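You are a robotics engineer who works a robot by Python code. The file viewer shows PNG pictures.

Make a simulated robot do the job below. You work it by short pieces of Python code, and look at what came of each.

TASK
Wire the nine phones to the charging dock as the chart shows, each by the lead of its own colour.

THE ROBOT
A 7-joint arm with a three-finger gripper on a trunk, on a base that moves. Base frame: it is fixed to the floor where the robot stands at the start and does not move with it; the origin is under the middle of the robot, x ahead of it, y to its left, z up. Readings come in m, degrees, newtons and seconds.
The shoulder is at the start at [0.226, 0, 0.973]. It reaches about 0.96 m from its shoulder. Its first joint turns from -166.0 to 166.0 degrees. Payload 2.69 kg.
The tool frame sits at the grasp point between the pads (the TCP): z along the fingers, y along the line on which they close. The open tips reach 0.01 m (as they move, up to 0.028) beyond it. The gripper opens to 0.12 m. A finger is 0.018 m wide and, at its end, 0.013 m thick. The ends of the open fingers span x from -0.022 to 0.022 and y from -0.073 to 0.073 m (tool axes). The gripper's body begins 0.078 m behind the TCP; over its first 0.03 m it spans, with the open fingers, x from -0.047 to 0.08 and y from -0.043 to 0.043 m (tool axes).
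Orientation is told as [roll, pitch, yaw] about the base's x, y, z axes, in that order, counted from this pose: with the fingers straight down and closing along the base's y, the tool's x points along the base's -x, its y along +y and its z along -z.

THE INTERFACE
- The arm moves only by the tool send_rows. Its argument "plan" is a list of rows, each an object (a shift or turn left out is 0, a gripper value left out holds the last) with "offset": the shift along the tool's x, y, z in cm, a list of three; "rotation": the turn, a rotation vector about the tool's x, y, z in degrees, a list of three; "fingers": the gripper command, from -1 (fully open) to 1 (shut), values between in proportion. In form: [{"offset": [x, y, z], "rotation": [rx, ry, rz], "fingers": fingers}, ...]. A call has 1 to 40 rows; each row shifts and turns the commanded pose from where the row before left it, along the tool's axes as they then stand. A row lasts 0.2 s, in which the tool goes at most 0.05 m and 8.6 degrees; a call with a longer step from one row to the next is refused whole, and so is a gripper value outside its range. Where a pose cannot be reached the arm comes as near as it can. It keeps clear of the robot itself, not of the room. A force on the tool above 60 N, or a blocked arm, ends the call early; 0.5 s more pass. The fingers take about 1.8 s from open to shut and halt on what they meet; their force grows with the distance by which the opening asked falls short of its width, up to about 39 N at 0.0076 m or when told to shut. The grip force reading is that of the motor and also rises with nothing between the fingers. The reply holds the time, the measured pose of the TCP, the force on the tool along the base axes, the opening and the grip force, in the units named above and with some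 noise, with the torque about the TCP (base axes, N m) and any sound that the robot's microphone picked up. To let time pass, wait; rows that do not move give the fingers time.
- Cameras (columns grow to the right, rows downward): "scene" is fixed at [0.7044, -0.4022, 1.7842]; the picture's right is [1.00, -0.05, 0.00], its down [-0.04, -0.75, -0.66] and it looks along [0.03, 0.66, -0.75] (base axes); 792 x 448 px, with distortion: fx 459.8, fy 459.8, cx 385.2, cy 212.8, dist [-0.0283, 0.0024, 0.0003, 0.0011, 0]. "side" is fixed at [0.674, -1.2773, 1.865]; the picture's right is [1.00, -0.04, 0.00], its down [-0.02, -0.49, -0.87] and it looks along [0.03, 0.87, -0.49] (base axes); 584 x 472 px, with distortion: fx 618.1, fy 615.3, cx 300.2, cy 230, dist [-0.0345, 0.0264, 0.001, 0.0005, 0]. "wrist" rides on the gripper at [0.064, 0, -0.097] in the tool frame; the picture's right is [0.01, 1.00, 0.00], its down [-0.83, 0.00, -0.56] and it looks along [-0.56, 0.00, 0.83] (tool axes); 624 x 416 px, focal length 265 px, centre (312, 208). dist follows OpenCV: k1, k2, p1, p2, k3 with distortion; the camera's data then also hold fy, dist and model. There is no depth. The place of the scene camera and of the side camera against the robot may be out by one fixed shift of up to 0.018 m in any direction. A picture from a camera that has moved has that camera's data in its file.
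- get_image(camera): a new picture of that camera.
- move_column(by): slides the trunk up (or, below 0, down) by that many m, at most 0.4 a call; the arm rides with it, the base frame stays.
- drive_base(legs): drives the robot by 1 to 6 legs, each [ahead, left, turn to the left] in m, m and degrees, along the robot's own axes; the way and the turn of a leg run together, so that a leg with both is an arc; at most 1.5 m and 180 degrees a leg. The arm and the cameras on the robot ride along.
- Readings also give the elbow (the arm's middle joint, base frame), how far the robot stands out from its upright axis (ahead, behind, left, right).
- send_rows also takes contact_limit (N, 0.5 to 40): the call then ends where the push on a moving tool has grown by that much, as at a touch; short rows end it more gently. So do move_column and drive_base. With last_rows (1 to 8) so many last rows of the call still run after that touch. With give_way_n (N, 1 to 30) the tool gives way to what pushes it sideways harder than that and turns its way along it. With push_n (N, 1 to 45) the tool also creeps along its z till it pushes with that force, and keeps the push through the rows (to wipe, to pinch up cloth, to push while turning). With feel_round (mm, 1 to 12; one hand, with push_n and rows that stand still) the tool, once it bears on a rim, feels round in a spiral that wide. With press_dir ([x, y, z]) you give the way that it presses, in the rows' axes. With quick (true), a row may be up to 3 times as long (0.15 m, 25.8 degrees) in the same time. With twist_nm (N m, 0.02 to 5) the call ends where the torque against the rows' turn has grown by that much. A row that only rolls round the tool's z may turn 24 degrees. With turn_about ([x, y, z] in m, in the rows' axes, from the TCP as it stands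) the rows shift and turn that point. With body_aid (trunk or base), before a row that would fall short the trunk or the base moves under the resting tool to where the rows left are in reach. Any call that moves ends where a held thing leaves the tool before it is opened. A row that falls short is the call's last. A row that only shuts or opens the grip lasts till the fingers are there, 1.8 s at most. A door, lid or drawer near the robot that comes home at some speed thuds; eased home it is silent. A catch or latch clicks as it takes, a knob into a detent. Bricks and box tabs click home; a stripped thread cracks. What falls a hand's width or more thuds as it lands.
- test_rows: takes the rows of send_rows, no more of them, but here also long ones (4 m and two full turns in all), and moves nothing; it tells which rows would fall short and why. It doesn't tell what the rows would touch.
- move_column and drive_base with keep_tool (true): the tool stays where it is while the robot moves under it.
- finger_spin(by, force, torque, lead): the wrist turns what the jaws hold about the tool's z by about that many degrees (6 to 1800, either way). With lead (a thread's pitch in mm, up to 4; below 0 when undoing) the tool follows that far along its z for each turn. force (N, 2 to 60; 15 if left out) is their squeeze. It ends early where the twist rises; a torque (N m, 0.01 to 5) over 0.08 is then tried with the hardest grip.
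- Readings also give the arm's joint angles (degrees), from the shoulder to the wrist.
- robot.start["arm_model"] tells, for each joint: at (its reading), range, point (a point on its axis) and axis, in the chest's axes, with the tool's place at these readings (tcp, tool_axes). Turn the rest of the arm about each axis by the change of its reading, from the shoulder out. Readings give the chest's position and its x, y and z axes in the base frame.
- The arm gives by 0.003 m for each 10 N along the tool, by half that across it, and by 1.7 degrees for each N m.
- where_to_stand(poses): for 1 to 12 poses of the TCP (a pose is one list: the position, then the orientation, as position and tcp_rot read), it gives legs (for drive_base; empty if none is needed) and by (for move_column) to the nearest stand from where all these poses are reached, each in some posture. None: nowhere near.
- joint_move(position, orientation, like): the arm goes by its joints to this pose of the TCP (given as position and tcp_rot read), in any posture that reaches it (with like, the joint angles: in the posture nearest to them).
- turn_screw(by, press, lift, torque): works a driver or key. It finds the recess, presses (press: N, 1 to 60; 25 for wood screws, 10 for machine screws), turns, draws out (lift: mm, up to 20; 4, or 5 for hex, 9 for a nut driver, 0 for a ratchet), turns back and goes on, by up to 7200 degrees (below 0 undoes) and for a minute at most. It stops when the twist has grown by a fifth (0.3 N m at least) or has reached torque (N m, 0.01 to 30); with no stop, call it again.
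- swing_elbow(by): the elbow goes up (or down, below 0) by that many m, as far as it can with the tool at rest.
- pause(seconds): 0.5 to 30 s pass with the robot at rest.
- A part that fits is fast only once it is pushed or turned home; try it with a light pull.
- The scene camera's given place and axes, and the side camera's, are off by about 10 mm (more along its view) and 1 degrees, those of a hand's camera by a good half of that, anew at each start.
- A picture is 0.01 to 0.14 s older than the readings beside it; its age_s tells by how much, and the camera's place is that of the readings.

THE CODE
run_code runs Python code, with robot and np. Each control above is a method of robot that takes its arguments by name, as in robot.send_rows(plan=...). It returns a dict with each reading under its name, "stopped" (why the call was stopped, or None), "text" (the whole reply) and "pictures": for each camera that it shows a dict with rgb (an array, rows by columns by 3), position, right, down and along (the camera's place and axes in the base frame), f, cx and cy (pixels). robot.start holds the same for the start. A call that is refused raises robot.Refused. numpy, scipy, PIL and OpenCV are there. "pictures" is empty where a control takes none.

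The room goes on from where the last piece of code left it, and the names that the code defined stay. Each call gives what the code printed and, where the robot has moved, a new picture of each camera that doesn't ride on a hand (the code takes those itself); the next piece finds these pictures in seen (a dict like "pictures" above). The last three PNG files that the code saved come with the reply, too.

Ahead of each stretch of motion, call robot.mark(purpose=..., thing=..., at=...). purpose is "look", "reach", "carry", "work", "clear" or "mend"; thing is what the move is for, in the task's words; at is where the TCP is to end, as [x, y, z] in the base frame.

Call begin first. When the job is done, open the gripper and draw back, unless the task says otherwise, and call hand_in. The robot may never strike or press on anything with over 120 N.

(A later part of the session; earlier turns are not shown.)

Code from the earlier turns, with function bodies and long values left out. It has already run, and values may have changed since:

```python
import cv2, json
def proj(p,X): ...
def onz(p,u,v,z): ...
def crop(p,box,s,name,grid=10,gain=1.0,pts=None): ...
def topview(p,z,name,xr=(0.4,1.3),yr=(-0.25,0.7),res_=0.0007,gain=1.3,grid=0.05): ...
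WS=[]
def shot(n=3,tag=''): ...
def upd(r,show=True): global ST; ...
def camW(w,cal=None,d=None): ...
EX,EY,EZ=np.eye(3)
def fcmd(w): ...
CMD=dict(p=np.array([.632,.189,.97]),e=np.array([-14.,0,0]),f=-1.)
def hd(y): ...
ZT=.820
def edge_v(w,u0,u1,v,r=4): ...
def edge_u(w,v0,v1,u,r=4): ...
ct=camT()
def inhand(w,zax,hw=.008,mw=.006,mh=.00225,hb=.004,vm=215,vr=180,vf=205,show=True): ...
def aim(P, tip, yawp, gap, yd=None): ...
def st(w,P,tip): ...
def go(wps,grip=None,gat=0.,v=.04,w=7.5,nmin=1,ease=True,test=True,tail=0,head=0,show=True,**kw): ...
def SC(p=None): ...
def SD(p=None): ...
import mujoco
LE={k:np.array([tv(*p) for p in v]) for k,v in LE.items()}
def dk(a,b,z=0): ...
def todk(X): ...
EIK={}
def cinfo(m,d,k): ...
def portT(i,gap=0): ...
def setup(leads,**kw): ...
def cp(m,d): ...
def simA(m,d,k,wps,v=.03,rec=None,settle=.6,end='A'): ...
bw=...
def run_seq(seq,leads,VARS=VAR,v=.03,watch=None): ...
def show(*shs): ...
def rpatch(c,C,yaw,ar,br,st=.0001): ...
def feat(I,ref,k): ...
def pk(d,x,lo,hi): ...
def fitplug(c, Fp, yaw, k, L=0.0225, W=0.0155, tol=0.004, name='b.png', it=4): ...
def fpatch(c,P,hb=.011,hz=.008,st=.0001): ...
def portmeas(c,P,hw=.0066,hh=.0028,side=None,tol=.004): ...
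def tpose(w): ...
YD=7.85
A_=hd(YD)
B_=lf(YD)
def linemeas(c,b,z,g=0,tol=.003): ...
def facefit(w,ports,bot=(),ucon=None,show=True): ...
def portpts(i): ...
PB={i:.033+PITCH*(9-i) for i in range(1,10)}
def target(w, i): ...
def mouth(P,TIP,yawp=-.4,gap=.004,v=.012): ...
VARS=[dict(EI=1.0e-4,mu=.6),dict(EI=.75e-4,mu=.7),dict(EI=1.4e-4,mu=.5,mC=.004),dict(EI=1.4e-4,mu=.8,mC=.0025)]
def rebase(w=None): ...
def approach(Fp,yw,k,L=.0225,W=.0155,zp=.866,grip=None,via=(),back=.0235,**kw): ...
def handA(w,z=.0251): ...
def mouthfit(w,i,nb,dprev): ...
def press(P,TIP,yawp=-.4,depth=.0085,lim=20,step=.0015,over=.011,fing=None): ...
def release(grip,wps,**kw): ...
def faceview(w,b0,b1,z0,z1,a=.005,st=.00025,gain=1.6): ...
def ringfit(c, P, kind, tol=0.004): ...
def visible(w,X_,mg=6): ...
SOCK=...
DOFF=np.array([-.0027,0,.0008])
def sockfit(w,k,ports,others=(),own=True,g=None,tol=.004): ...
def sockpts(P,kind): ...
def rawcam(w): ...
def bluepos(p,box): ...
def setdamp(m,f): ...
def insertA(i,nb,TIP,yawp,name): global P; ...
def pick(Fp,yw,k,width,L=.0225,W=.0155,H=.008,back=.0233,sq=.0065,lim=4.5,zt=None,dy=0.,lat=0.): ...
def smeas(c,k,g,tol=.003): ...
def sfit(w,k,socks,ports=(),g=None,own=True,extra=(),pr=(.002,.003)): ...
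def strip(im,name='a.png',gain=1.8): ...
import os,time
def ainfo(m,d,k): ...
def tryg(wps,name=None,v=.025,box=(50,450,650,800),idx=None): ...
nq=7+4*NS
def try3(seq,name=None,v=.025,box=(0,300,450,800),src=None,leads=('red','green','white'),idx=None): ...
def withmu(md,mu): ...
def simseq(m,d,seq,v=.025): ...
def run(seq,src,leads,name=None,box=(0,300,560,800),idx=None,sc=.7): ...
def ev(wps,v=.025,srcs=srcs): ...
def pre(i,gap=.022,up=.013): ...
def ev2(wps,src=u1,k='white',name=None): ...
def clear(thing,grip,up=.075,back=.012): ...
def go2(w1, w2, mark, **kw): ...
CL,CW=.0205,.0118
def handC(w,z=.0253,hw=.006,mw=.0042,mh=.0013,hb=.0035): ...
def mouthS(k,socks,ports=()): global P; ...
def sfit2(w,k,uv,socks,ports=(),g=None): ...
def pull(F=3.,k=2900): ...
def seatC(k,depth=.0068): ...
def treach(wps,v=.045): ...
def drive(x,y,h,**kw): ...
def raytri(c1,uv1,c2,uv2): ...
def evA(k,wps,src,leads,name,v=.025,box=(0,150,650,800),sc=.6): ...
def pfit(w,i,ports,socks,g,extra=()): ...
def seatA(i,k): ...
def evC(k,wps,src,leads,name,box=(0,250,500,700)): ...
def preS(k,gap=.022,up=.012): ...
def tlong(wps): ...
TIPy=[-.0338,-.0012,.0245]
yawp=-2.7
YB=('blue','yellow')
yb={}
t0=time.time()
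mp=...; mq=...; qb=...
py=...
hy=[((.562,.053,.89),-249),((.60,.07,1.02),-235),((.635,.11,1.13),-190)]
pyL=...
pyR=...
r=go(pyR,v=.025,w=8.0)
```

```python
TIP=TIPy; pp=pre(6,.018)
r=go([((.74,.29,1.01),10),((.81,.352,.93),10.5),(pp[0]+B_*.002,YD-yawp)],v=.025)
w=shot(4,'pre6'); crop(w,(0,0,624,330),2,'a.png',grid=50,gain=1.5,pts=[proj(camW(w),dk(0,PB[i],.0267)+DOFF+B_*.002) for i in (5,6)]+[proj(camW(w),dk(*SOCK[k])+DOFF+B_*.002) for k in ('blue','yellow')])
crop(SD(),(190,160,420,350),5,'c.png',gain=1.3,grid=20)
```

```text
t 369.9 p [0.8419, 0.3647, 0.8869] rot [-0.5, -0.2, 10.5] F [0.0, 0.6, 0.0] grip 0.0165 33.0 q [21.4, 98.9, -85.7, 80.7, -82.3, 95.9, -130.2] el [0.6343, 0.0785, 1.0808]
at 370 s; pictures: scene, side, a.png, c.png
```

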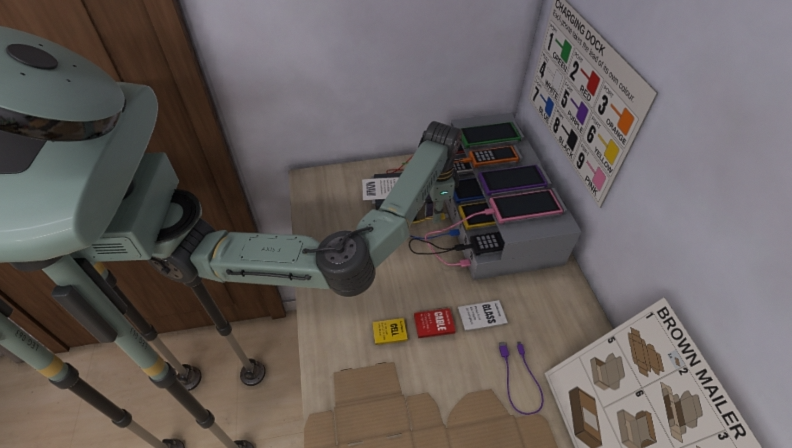

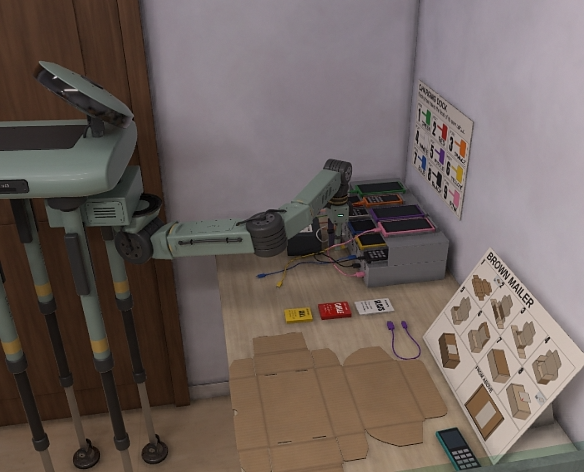

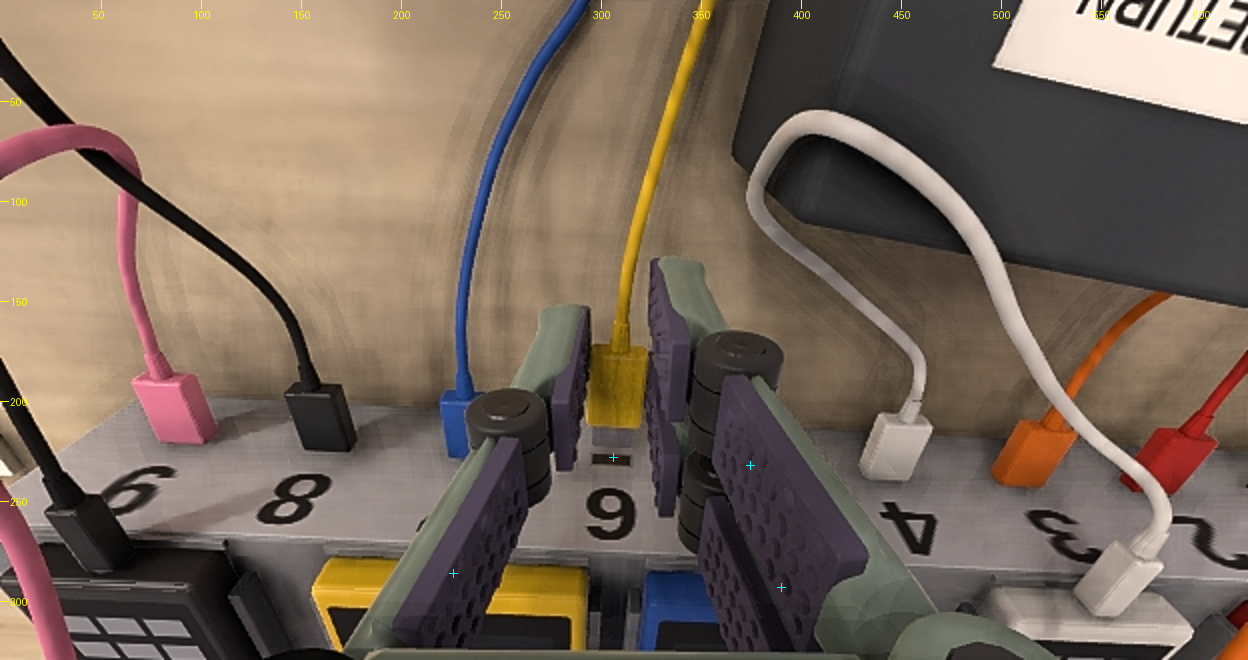

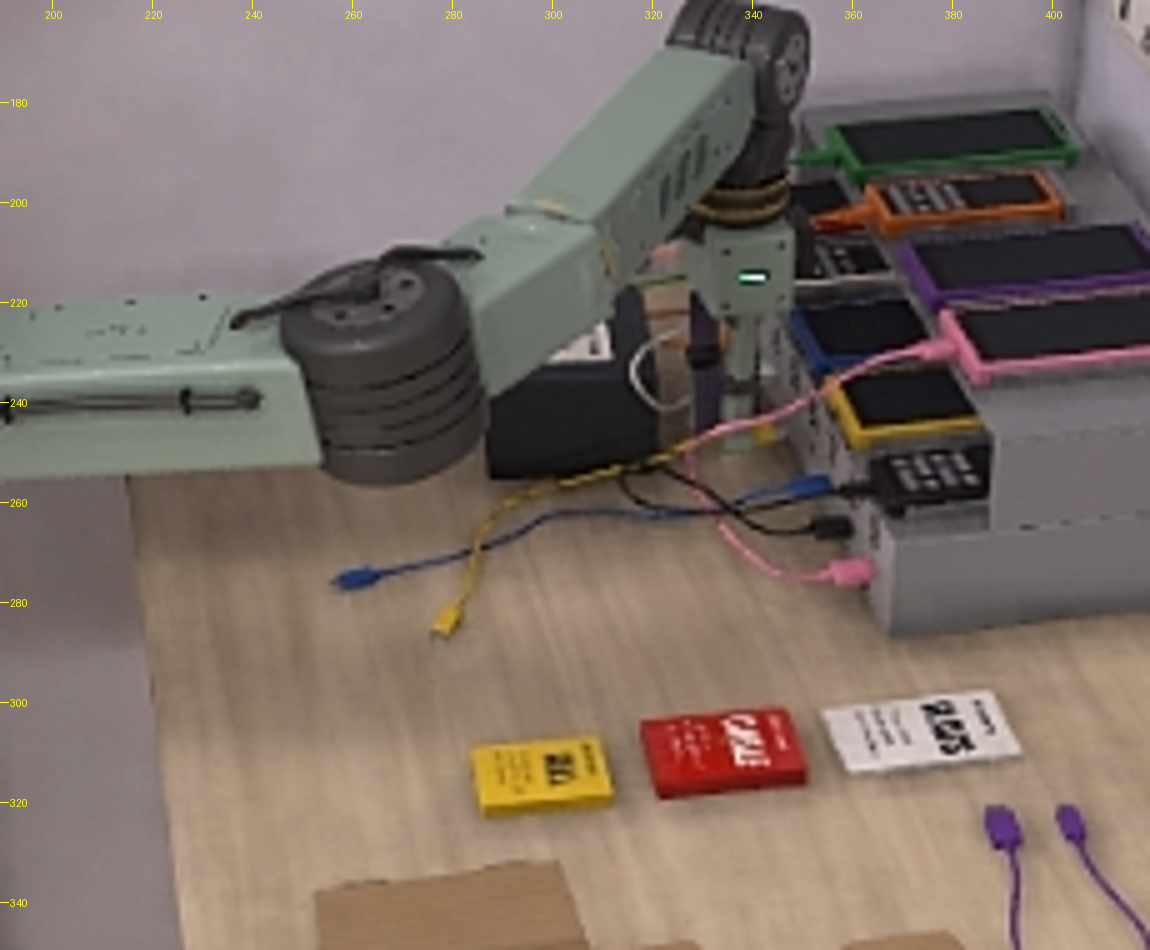

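```python
print([(i,x['tag'],np.round(todk(x['tp']),3)) for i,x in enumerate(WS) if 'd' in x and x['tag'][:3] in('pre','fro','mou') and x['tp'][2]<.9])
def digit(w,i,ref,g):
    X=dk(0,PB[i],.052); T,_,_=fpatch(camW(ref),X,.012,.012,st=.0002); c=camW(w,d=np.zeros(6)); G,z,b=fpatch(c,X+g,.017,.017,st=.0002)
    m=cv2.matchTemplate(G,T,cv2.TM_CCOEFF_NORMED); i0,j0=np.unravel_index(m.argmax(),m.shape); i0=np.clip(i0,1,m.shape[0]-2); j0=np.clip(j0,1,m.shape[1]-2)
    sub=lambda a,b,c_:(a-c_)/(2*(a-2*b+c_)); di=i0+sub(*m[i0-1:i0+2,j0])-25; dj=j0+sub(*m[i0,j0-1:j0+2])-25
    print('digit',i,round(float(m.max()),2),round(di*.2,2),round(dj*.2,2)); return (X,proj(c,X+g+EZ*di*.0002+B_*dj*.0002),.3)
o=inhand(w,.0245)
```

```text
[(3, 'pre_pinkA', array([-0.28 ,  0.028])), (7, 'front9', array([-0.071,  0.033])), (8, 'mouth9', array([-0.036,  0.032])), (16, 'pre2', array([-0.053,  0.365])), (17, 'mouth', array([-0.038,  0.369])), (26, 'pre8', array([-0.056,  0.079])), (27, 'mouth', array([-0.04 ,  0.082])), (49, 'pre7', array([-0.059,  0.128])), (50, 'mouth', array([-0.039,  0.13 ])), (72, 'pre4', array([-0.052,  0.27 ])), (73, 'mouth', array([-0.037,  0.274])), (81, 'pre1', array([-0.053,  0.407])), (82, 'mouth', array([-0.041,  0.417])), (98, 'pre3', array([-0.047,  0.318])), (99, 'mouth', array([-0.038,  0.321]))]
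metal 295.8 319.4 [-0.0275 -0.0004  0.0223] w 0.0138
rear 294.7 323.6 [-0.0037  0.0001  0.021 ] w 0.0153
front 291.7 325.1 [-0.0196 -0.0001  0.021 ] w 0.0189
at 370 s; pictures: none, as the robot has not moved
```

```python
import inspect, time
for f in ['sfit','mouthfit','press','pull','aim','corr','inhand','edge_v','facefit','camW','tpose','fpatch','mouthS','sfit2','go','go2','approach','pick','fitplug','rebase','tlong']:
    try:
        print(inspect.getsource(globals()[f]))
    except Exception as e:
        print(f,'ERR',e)
crop(w,(250,160,370,260),8,'a.png',gain=1.3)
crop(w,(0,0,624,416),2,'b.png',grid=50,gain=1.3)
```

```text
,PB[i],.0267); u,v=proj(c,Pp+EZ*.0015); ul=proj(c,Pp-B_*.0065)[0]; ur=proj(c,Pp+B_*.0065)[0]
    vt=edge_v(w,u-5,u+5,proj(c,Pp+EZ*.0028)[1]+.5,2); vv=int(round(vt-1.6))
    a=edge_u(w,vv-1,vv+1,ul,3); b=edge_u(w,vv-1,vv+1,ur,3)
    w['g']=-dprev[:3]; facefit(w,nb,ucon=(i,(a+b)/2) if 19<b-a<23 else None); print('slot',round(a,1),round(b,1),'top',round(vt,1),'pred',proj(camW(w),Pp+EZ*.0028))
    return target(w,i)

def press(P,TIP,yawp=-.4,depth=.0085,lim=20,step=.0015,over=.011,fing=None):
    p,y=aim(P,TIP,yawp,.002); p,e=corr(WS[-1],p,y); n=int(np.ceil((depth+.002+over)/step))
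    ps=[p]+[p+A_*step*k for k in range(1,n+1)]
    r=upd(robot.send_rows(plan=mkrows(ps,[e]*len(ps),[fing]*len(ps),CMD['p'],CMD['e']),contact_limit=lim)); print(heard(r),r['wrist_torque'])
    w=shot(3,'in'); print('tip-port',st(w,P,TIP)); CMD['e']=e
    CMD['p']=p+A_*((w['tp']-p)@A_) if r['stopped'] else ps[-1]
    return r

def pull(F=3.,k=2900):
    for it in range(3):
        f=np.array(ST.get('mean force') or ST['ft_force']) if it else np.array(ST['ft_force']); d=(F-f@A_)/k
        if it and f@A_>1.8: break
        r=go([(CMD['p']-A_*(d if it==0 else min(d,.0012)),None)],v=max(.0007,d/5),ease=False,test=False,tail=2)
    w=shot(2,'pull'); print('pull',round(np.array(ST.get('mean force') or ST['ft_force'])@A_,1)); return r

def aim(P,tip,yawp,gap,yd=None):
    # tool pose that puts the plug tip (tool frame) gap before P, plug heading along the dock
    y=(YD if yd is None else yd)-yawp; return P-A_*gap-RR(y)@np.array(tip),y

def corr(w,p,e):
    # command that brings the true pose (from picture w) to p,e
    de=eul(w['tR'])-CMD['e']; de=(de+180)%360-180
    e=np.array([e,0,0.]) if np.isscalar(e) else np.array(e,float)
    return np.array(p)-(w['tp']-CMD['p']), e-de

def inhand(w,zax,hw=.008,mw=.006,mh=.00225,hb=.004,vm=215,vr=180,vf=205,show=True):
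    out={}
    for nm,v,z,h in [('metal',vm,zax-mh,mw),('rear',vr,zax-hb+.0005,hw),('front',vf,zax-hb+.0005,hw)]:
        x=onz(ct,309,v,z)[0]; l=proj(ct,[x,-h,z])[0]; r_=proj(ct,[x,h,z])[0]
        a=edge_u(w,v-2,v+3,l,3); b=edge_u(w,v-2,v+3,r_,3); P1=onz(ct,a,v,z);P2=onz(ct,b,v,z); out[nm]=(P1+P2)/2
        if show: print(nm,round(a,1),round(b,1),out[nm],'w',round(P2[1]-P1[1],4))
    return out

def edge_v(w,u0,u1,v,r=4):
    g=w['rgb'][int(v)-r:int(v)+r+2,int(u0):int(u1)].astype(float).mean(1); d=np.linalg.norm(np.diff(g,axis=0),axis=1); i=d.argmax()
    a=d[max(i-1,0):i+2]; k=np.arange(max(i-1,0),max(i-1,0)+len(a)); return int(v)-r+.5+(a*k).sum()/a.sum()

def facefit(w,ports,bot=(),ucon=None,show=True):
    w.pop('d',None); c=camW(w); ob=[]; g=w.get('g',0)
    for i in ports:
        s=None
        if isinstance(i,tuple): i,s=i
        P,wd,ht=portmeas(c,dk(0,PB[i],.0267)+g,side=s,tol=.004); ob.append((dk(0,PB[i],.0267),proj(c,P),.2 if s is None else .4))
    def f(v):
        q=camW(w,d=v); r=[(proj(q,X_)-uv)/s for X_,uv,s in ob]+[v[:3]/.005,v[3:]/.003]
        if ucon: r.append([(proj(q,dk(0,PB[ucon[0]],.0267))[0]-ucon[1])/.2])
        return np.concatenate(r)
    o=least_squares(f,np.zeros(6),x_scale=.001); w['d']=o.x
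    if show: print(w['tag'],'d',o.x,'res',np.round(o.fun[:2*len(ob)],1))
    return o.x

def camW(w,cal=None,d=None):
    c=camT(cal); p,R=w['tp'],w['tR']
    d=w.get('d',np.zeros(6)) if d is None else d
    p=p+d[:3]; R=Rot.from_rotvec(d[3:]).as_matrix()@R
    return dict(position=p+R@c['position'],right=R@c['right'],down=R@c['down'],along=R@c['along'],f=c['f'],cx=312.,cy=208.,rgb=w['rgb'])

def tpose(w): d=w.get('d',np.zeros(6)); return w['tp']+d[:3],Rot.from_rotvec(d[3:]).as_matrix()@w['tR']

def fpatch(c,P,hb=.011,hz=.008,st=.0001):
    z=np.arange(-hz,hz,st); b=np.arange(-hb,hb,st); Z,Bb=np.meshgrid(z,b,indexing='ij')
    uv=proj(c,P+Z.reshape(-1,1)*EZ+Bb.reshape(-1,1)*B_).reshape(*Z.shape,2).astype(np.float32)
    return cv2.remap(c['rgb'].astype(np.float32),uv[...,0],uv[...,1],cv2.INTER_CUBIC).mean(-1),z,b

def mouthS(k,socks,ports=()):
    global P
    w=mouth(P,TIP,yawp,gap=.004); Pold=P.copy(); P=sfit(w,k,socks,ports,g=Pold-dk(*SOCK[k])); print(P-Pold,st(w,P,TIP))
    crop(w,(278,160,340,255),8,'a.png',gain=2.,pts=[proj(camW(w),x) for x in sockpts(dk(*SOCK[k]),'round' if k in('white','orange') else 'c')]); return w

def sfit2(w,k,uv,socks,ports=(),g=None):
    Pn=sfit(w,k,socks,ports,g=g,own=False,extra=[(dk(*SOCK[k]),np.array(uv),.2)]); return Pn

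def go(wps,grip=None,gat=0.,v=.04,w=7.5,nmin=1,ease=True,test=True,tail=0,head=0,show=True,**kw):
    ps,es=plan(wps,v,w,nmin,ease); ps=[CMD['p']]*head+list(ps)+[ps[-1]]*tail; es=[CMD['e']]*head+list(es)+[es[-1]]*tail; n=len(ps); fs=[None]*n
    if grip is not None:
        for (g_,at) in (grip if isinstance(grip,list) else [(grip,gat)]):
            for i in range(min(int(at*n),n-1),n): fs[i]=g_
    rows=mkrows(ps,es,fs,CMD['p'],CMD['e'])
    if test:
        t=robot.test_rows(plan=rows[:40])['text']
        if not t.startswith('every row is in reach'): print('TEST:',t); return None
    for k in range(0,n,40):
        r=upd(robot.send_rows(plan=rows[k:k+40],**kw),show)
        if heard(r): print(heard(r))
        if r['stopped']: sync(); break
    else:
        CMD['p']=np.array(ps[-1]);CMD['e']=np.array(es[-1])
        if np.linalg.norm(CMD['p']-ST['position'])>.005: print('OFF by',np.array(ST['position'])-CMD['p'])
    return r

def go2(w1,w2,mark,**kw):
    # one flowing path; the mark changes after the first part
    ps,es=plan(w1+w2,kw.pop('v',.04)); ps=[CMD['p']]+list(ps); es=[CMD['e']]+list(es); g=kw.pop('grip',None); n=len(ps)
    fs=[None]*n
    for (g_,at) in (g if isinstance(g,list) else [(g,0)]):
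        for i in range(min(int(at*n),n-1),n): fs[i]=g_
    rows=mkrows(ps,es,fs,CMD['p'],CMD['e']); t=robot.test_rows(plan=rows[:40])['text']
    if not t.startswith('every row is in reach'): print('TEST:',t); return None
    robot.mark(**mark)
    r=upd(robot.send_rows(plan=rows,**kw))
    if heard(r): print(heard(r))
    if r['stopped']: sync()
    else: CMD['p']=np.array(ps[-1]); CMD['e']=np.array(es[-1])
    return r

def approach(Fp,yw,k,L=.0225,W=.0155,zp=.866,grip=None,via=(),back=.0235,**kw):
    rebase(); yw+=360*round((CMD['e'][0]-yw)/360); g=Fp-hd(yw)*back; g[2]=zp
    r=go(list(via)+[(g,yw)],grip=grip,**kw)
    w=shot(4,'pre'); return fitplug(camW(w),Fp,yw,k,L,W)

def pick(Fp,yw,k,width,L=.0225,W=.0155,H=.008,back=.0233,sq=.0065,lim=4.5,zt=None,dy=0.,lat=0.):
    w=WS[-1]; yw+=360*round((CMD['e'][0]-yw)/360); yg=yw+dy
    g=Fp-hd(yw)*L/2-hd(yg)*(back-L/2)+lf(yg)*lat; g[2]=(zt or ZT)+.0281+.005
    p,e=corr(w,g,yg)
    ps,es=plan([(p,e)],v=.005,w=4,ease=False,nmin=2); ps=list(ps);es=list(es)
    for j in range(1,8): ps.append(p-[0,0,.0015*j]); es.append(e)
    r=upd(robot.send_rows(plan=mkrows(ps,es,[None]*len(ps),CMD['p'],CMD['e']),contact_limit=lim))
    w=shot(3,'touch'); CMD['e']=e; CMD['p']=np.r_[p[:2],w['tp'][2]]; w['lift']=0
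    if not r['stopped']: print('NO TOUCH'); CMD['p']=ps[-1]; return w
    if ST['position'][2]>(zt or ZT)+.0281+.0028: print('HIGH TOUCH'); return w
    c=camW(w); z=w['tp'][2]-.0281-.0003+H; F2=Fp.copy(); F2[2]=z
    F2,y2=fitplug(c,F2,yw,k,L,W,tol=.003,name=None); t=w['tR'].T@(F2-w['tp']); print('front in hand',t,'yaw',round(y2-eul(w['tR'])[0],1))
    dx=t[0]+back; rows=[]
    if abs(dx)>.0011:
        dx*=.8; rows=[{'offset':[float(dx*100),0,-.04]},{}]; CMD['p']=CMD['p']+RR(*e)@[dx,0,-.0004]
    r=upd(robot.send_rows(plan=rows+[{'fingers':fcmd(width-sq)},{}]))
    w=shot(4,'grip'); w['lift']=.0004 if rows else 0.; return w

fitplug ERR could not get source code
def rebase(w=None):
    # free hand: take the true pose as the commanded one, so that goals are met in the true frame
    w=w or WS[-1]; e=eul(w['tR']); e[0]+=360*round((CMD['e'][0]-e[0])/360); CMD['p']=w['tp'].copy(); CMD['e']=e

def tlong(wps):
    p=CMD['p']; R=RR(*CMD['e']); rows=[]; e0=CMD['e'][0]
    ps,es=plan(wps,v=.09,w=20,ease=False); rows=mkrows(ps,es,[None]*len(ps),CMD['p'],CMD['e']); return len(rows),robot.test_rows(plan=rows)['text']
at 370 s; pictures: a.png, b.png
```

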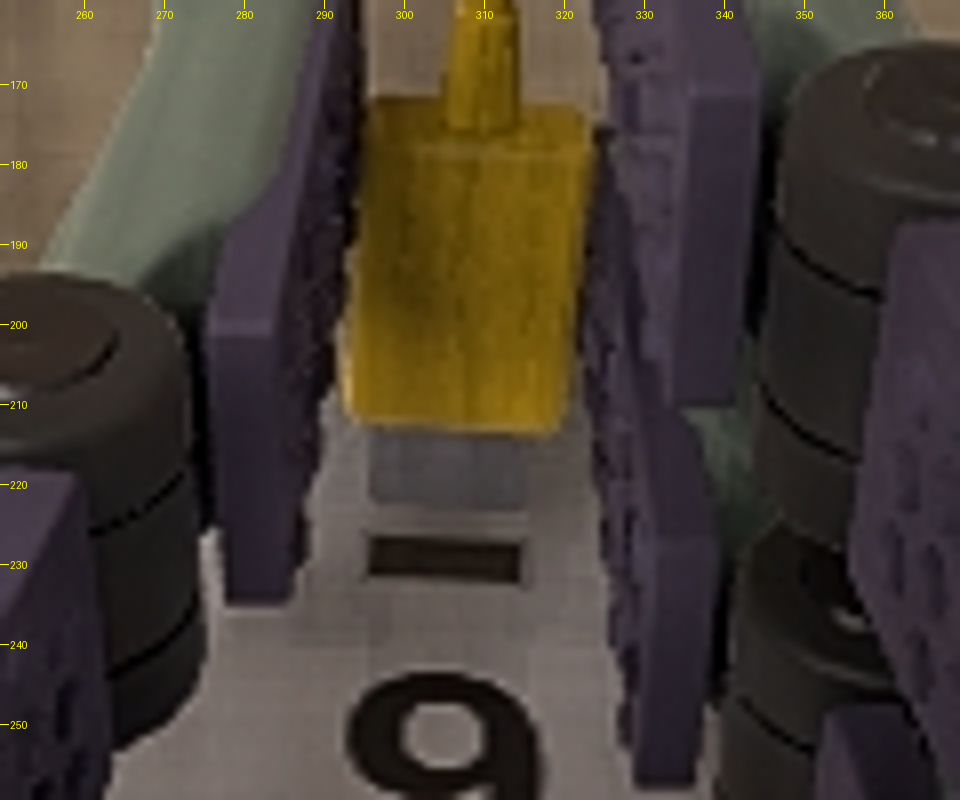

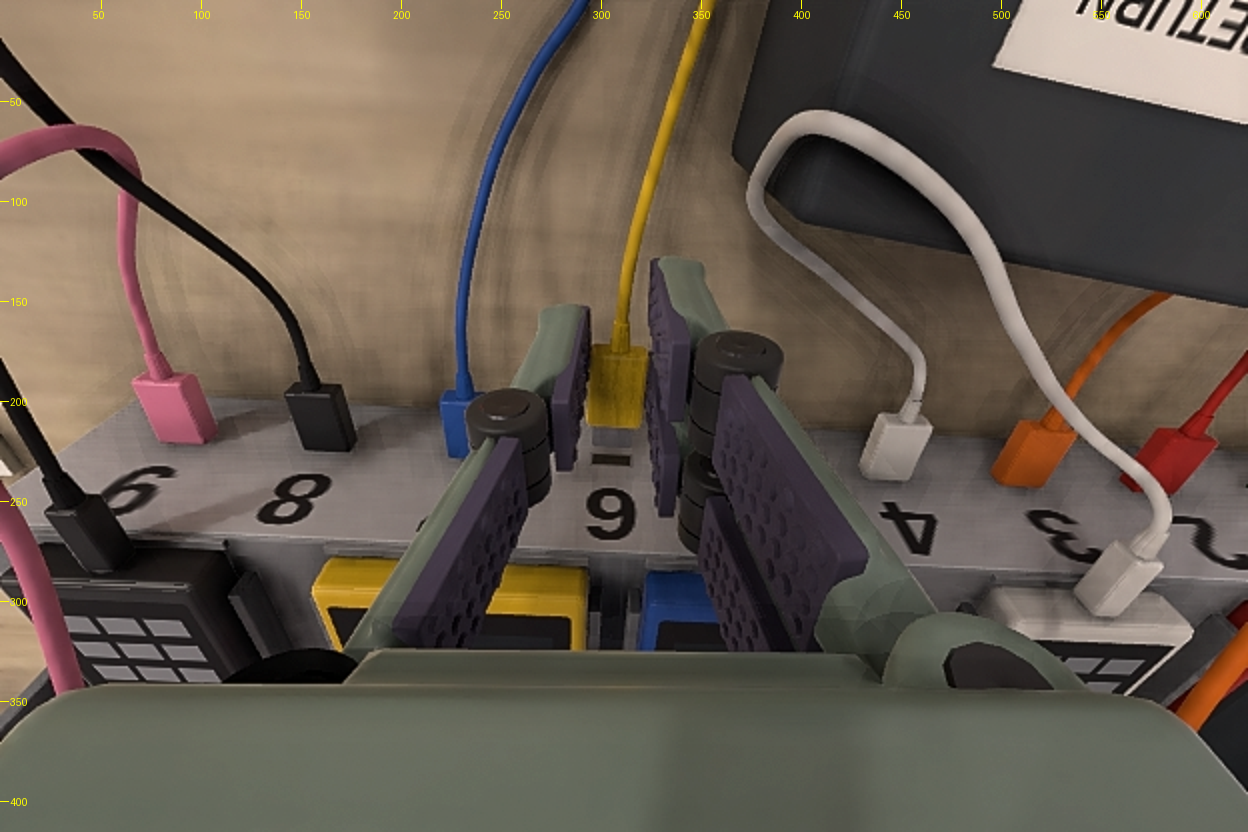

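```python
z=TIP[2]
for nm,uv,zz in [('metal',(305.35,218),z-.00225),('front',(305.9,212),z-.004),('rear',(309.2,179),z-.004)]:
    print(nm,onz(ct,uv[0],uv[1],zz))
print(edge_u(w,216,221,295.5,3),edge_u(w,216,221,315.2,3), edge_v(w,300,312,213.5,3), edge_v(w,300,312,222.5,2))
g=DOFF+B_*.001
ex=[]
for i,ref in [(8,26),(8,49),(4,72),(4,73),(6,49),(6,50),(6,7),(9,7),(9,26),(3,98),(3,72)]:
    try:
        print(ref,WS[ref]['tag'],end=' '); o=digit(w,i,WS[ref],g); ex.append((i,ref,o)); print('   ',o[1], proj(camW(WS[ref]),o[0]))
    except Exception as e: print(e)
```

```text
metal [-0.0297 -0.0018  0.0223]
front [-0.0242 -0.0015  0.0205]
rear [-0.0028  0.0002  0.0205]
295.45996048753767 315.4256282937351 213.4047419518005 223.51461421657933
26 pre8 digit 8 0.93 0.96 1.65
    [146.2299 247.8964] [311.1816 257.3432]
49 pre7 digit 8 0.5 -0.46 -3.81
    [138.1565 245.8034] [231.1275 261.2325]
72 pre4 digit 4 0.88 0.91 -0.45
    [456.6461 263.0293] [314.2057 250.7213]
73 mouth digit 4 0.95 0.77 -0.72
    [456.1263 262.8496] [305.3157 251.2102]
49 pre7 digit 6 0.09 -3.73 2.29
    [307.4256 250.387 ] [385.6234 263.0098]
50 mouth digit 6 0.28 1.84 5.36
    [312.3371 257.0702] [392.6335 257.802 ]
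7 front9 digit 6 0.96 0.9 0.47
    [304.297  255.5616] [517.7499 269.508 ]
7 front9 digit 9 0.73 0.74 2.04
    [ 64.7353 243.6389] [306.5826 267.773 ]
26 pre8 digit 9 0.29 2.72 -5.29
    [ 49.1358 245.3038] [233.2306 256.3661]
98 pre3 digit 3 0.77 0.82 -0.78
    [530.7441 266.5539] [313.5565 245.3479]
72 pre4 digit 3 0.33 5.7 4.38
    [544.3634 272.9363] [392.4097 251.7998]
at 370 s; pictures: none, as the robot has not moved
```

```python
TIP=[-.0335,-.0020,.0245]; yawp=-4.0
E=[e[2] for e in ex if (e[0],e[1]) in[(8,26),(4,73),(6,7)]]
P=pfit(w,6,[6],[],g,E); print(P-dk(0,PB[6],.0267), st(w,P,TIP))
c=camW(w); print(proj(c,dk(0,PB[6],.0267)), edge_u(w,228,231,295.5,3),edge_u(w,228,231,314.7,3))
print(aim(P,TIP,yawp,.004), CMD, w['tp'])
```

```text
d [ 0.0015 -0.0016 -0.0002  0.0005 -0.0002 -0.0005] res [-0.1 -0.1  0.  -0.  -0.3 -0.2  0.5  0.3] sock [0.0043 0.3125] 0.07540000000000002
[-0.0015  0.0016  0.0002] (array([-18.89,  -0.67,  14.98]), array([10.47, -0.09, -0.46]))
[305.1992 229.4435] 295.514170424296 314.6900364870757
(array([0.858 , 0.3681, 0.8714]), 11.85) {'p': array([0.8436, 0.367 , 0.8855]), 'e': array([10.55,  0.  ,  0.  ]), 'f': 0.8166666666666667} [0.8431 0.3664 0.8863]
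at 370 s; pictures: none, as the robot has not moved
```

```python
w=mouth(P,TIP,yawp)
g=P-dk(0,PB[6],.0267)
E=[digit(w,i,WS[r],g) for i,r in[(8,26),(4,73),(6,7)]]
Pn=pfit(w,6,[],[],g,E); print(Pn-P, st(w,Pn,TIP))
c=camW(w)
crop(w,(278,160,340,270),8,'a.png',gain=2.,pts=[proj(c,x) for x in portpts(6)] if False else [proj(c,dk(0,PB[6]+s*.0065,.0267+.0028)) for s in(-1,1)])
```

```text
t 370.8 p [0.8576, 0.3673, 0.8707] rot [0.0, 0.1, 11.7] F [0.1, 0.7, 0.2] grip 0.0165 33.1 q [19.9, 97.4, -86.8, 77.1, -83.4, 94.7, -134.0] el [0.6371, 0.085, 1.0729]  
tip-port (array([-3.63, -1.71, -2.15]), array([11.91,  0.03,  0.01]))
digit 8 0.93 -0.86 -1.33
digit 4 0.95 -1.57 -0.48
digit 6 0.94 -1.1 -1.1
d [ 0.0017 -0.0004  0.0005  0.0016  0.0002 -0.0016] res [-0.  -0.  -0.   0.4  0.1 -0.3] sock [0.0043 0.3125] 0.07540000000000002
[-0.0003 -0.0012 -0.0008] (array([-3.22, -0.56, -1.4 ]), array([11.91,  0.03,  0.01]))
at 371 s; pictures: scene, side, a.png
```

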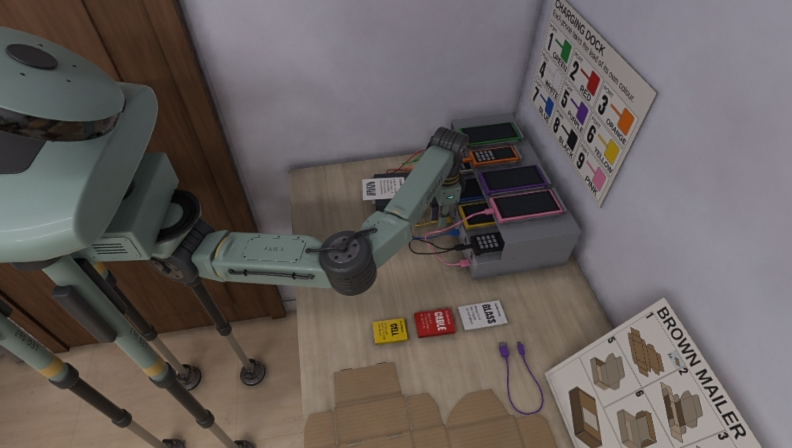

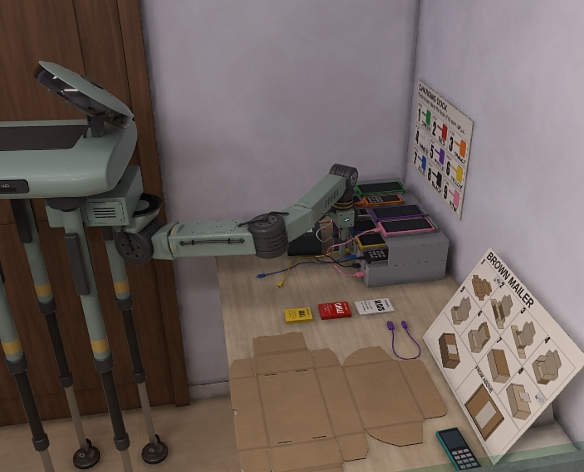

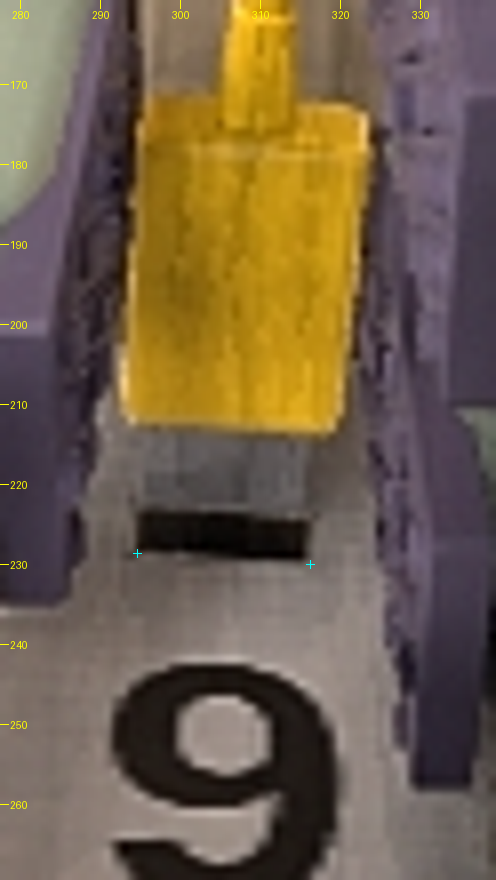

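```python
P=Pn+[0,0,-.0001]-B_*.0002
r=seatA(6,'yellow')
```

```text
t 374.1 p [0.8688, 0.3688, 0.872] rot [0.3, 0.8, 11.7] F [-4.5, -1.4, 1.3] grip 0.0165 32.7 q [18.0, 97.4, -87.0, 72.7, -83.1, 95.5, -136.3] el [0.641, 0.0926, 1.0733] STOP stopped in row 14: the force on the tool changed by as much as was asked; the commanded pose now lies on the row's line, as far along as the tool got
['heard: snap'] [0.01, 0.09, -0.05]
tip-port (array([ 7.33,  1.4 , -0.02]), array([11.84,  0.81,  0.23]))
t 375.3 p [0.8682, 0.3694, 0.8714] rot [0.0, -0.5, 11.7] F [3.4, 0.3, 2.2] grip 0.0165 32.2 q [18.7, 97.5, -87.1, 74.5, -83.8, 94.5, -135.3] el [0.6379, 0.0912, 1.0734]  
pull 2.2
(array([7.97, 0.86, 0.72]), array([11.61, -0.5 , -0.03]))
at 375 s; pictures: scene, side, a.png
```

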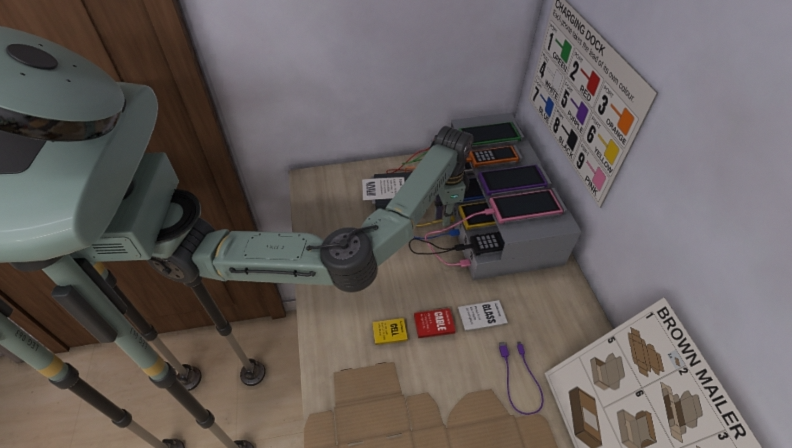

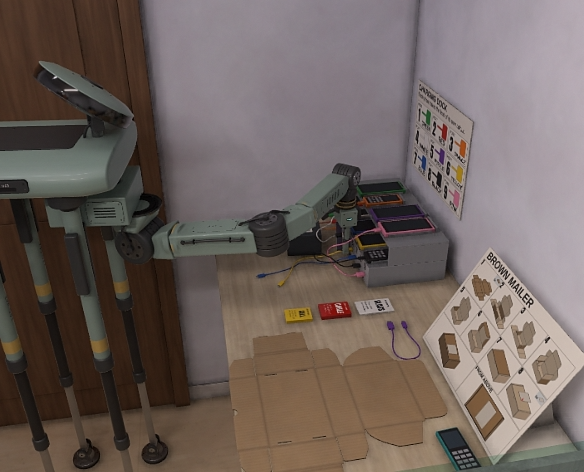

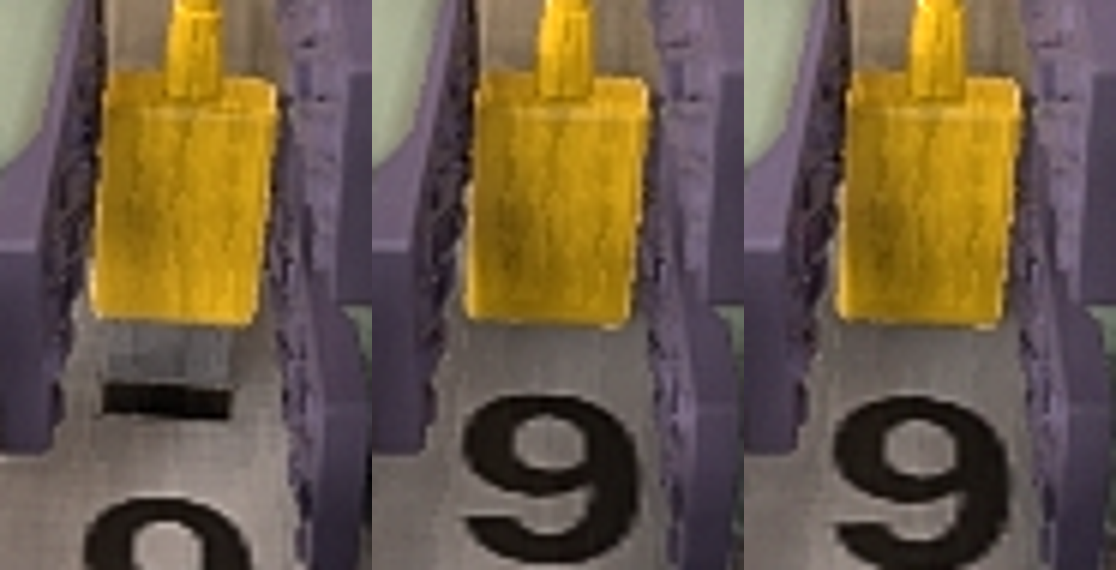

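```python
sd=SD(); sc=SC()
topview(sd,ZT+.004,'a.png',xr=(.55,.92),yr=(.1,.45),res_=.0004,gain=1.5)
topview(camW(WS[131]),ZT+.004,'b.png',xr=(.55,.92),yr=(.1,.45),res_=.0004,gain=1.3)
crop(sd,(240,225,400,310),7,'c.png',gain=1.4)
```

```text
at 375 s; pictures: a.png, b.png, c.png
```

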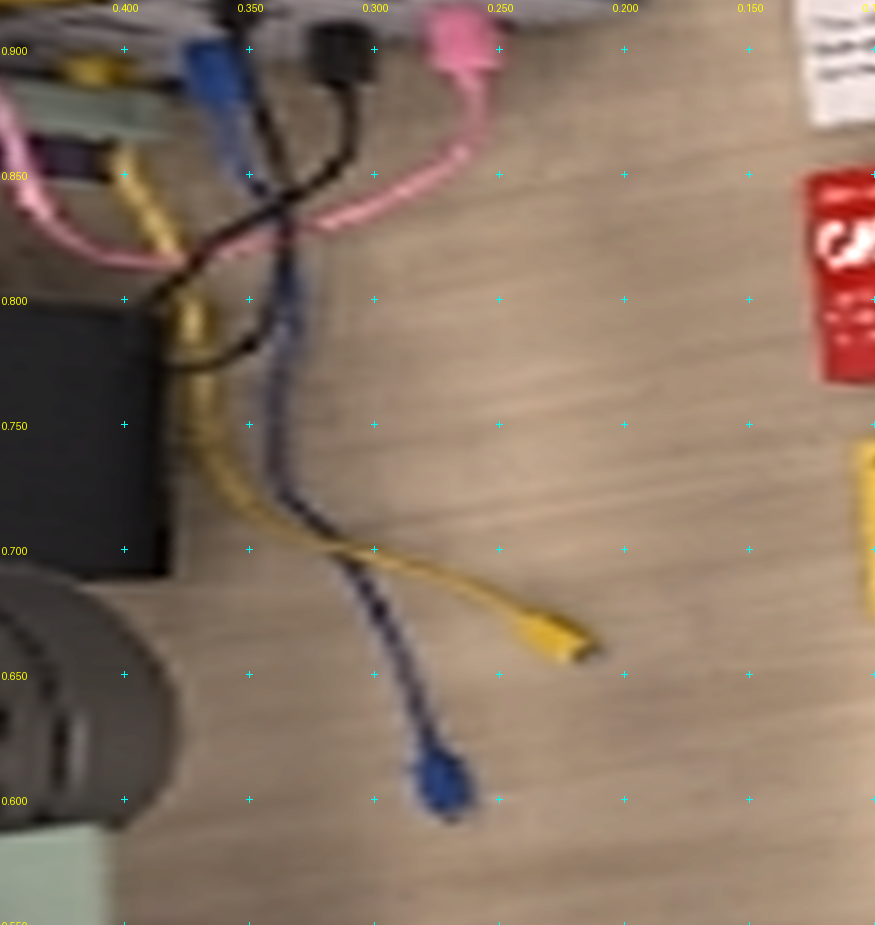

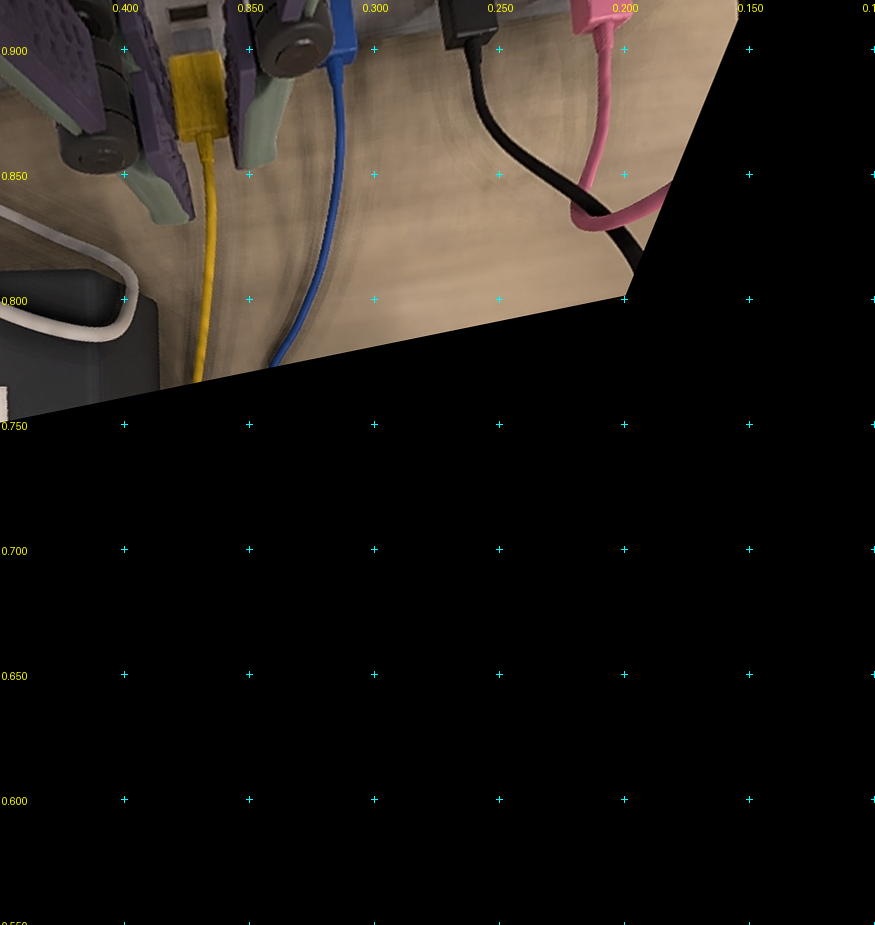

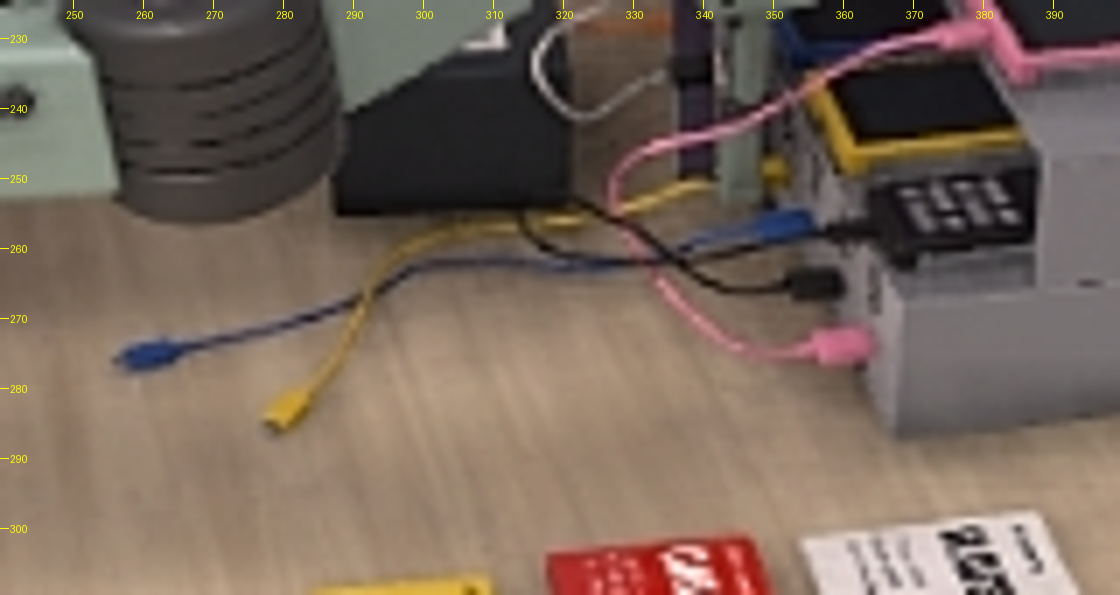

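```python
p0=CMD['p'].copy()
Fp=np.array([.661,.2195,ZT+.0065]); yw=-120.
gp=Fp-hd(yw)*.0235; gp[2]=.905
robot.mark(purpose='clear',thing='yellow big plug in port 6',at=[float(x) for x in p0+[0,0,.08]])
r=upd(robot.send_rows(plan=[{'fingers':fcmd(.026)}]))
r=go2([(p0+[0,0,.02]-A_*.001,None),(p0+[0,0,.08]-A_*.012,None)],[(np.array([.79,.345,.995]),-25),(np.array([.70,.265,.965]),-95),(gp,yw)],dict(purpose='reach',thing='yellow small plug',at=[float(gp[0]),float(gp[1]),.849]),grip=[(fcmd(.026),0),(fcmd(.021),.6)])
w=shot(4,'h')
Fp,yw=fitplug(camW(w),Fp,yw,'yellow',CL,CW,tol=.008); print(Fp,yw)
crop(w,(0,0,624,416),2,'a.png',grid=50,gain=1.2)
```

```text
t 376.1 p [0.8679, 0.3691, 0.8717] rot [0.1, 0.0, 11.7] F [0.2, 0.0, 0.0] grip 0.0258 0.2 q [18.7, 97.4, -87.0, 74.2, -83.5, 94.8, -135.5] el [0.6377, 0.0876, 1.0722]  
t 381.2 p [0.6745, 0.2387, 0.9026] rot [0.1, 0.0, -119.9] F [1.1, -0.8, 0.5] grip 0.0213 0.0 q [54.5, 108.3, -80.6, 122.6, -69.9, 88.0, 9.4] el [0.5162, -0.087, 1.1424]  
front [0.6609 0.219  0.8265] yaw -121.4 W 0.0126 L 0.0228 scatter 0.00005
[0.6609 0.219  0.8265] -121.44178326624258
at 381 s; pictures: scene, side, b.png, a.png
```

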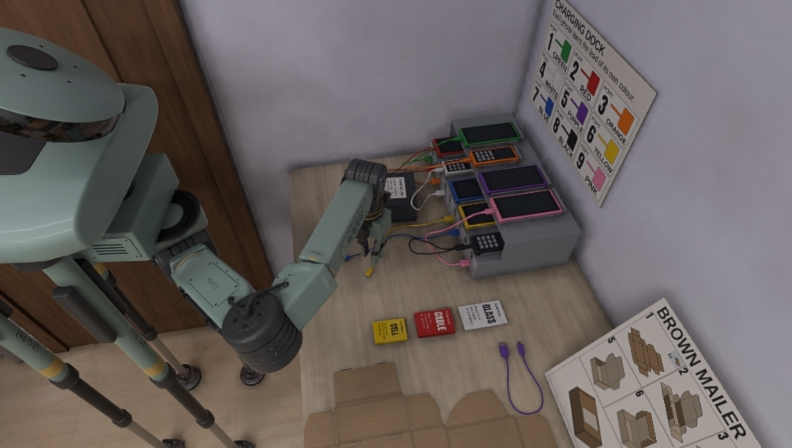

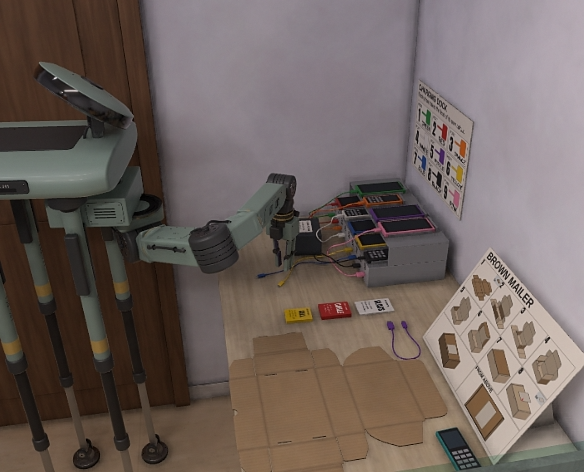

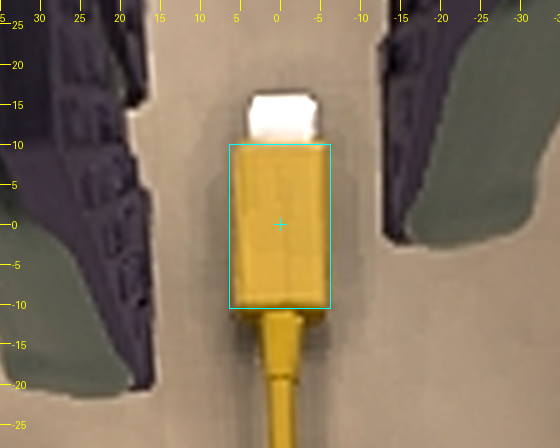

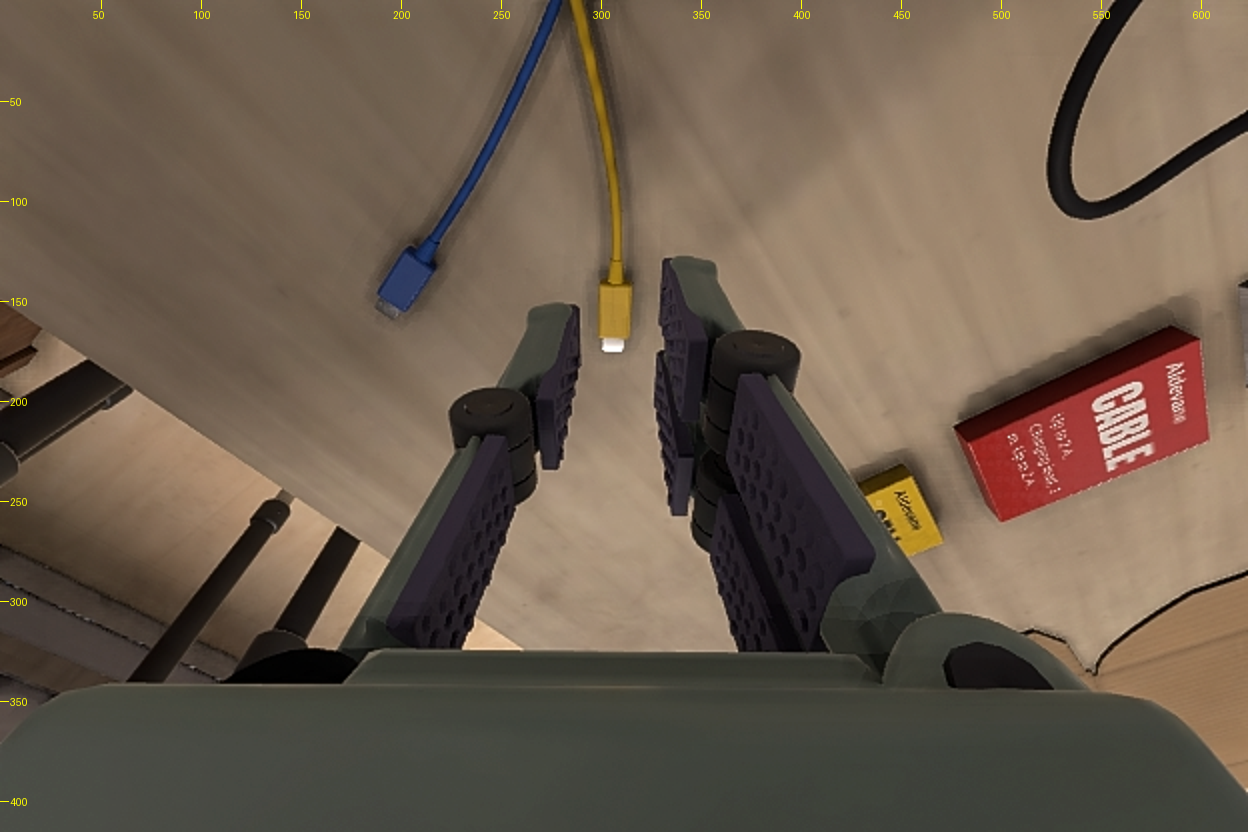

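```python
wh=w
Fp,yw=approach(Fp,yw,'yellow',L=CL,W=CW,zp=.862,back=.0235,v=.025); print(Fp,yw)
```

```text
t 382.1 p [0.6749, 0.2386, 0.8616] rot [0.0, -0.1, -121.6] F [-0.4, 0.5, 0.3] grip 0.0213 0.1 q [54.0, 105.9, -85.9, 124.4, -74.6, 84.4, 12.0] el [0.5202, -0.0872, 1.1227]  
front [0.6609 0.2193 0.8265] yaw -122.2 W 0.0125 L 0.0234 scatter 0.00002
[0.6609 0.2193 0.8265] -122.24753057171932
at 382 s; pictures: scene, side, b.png
```

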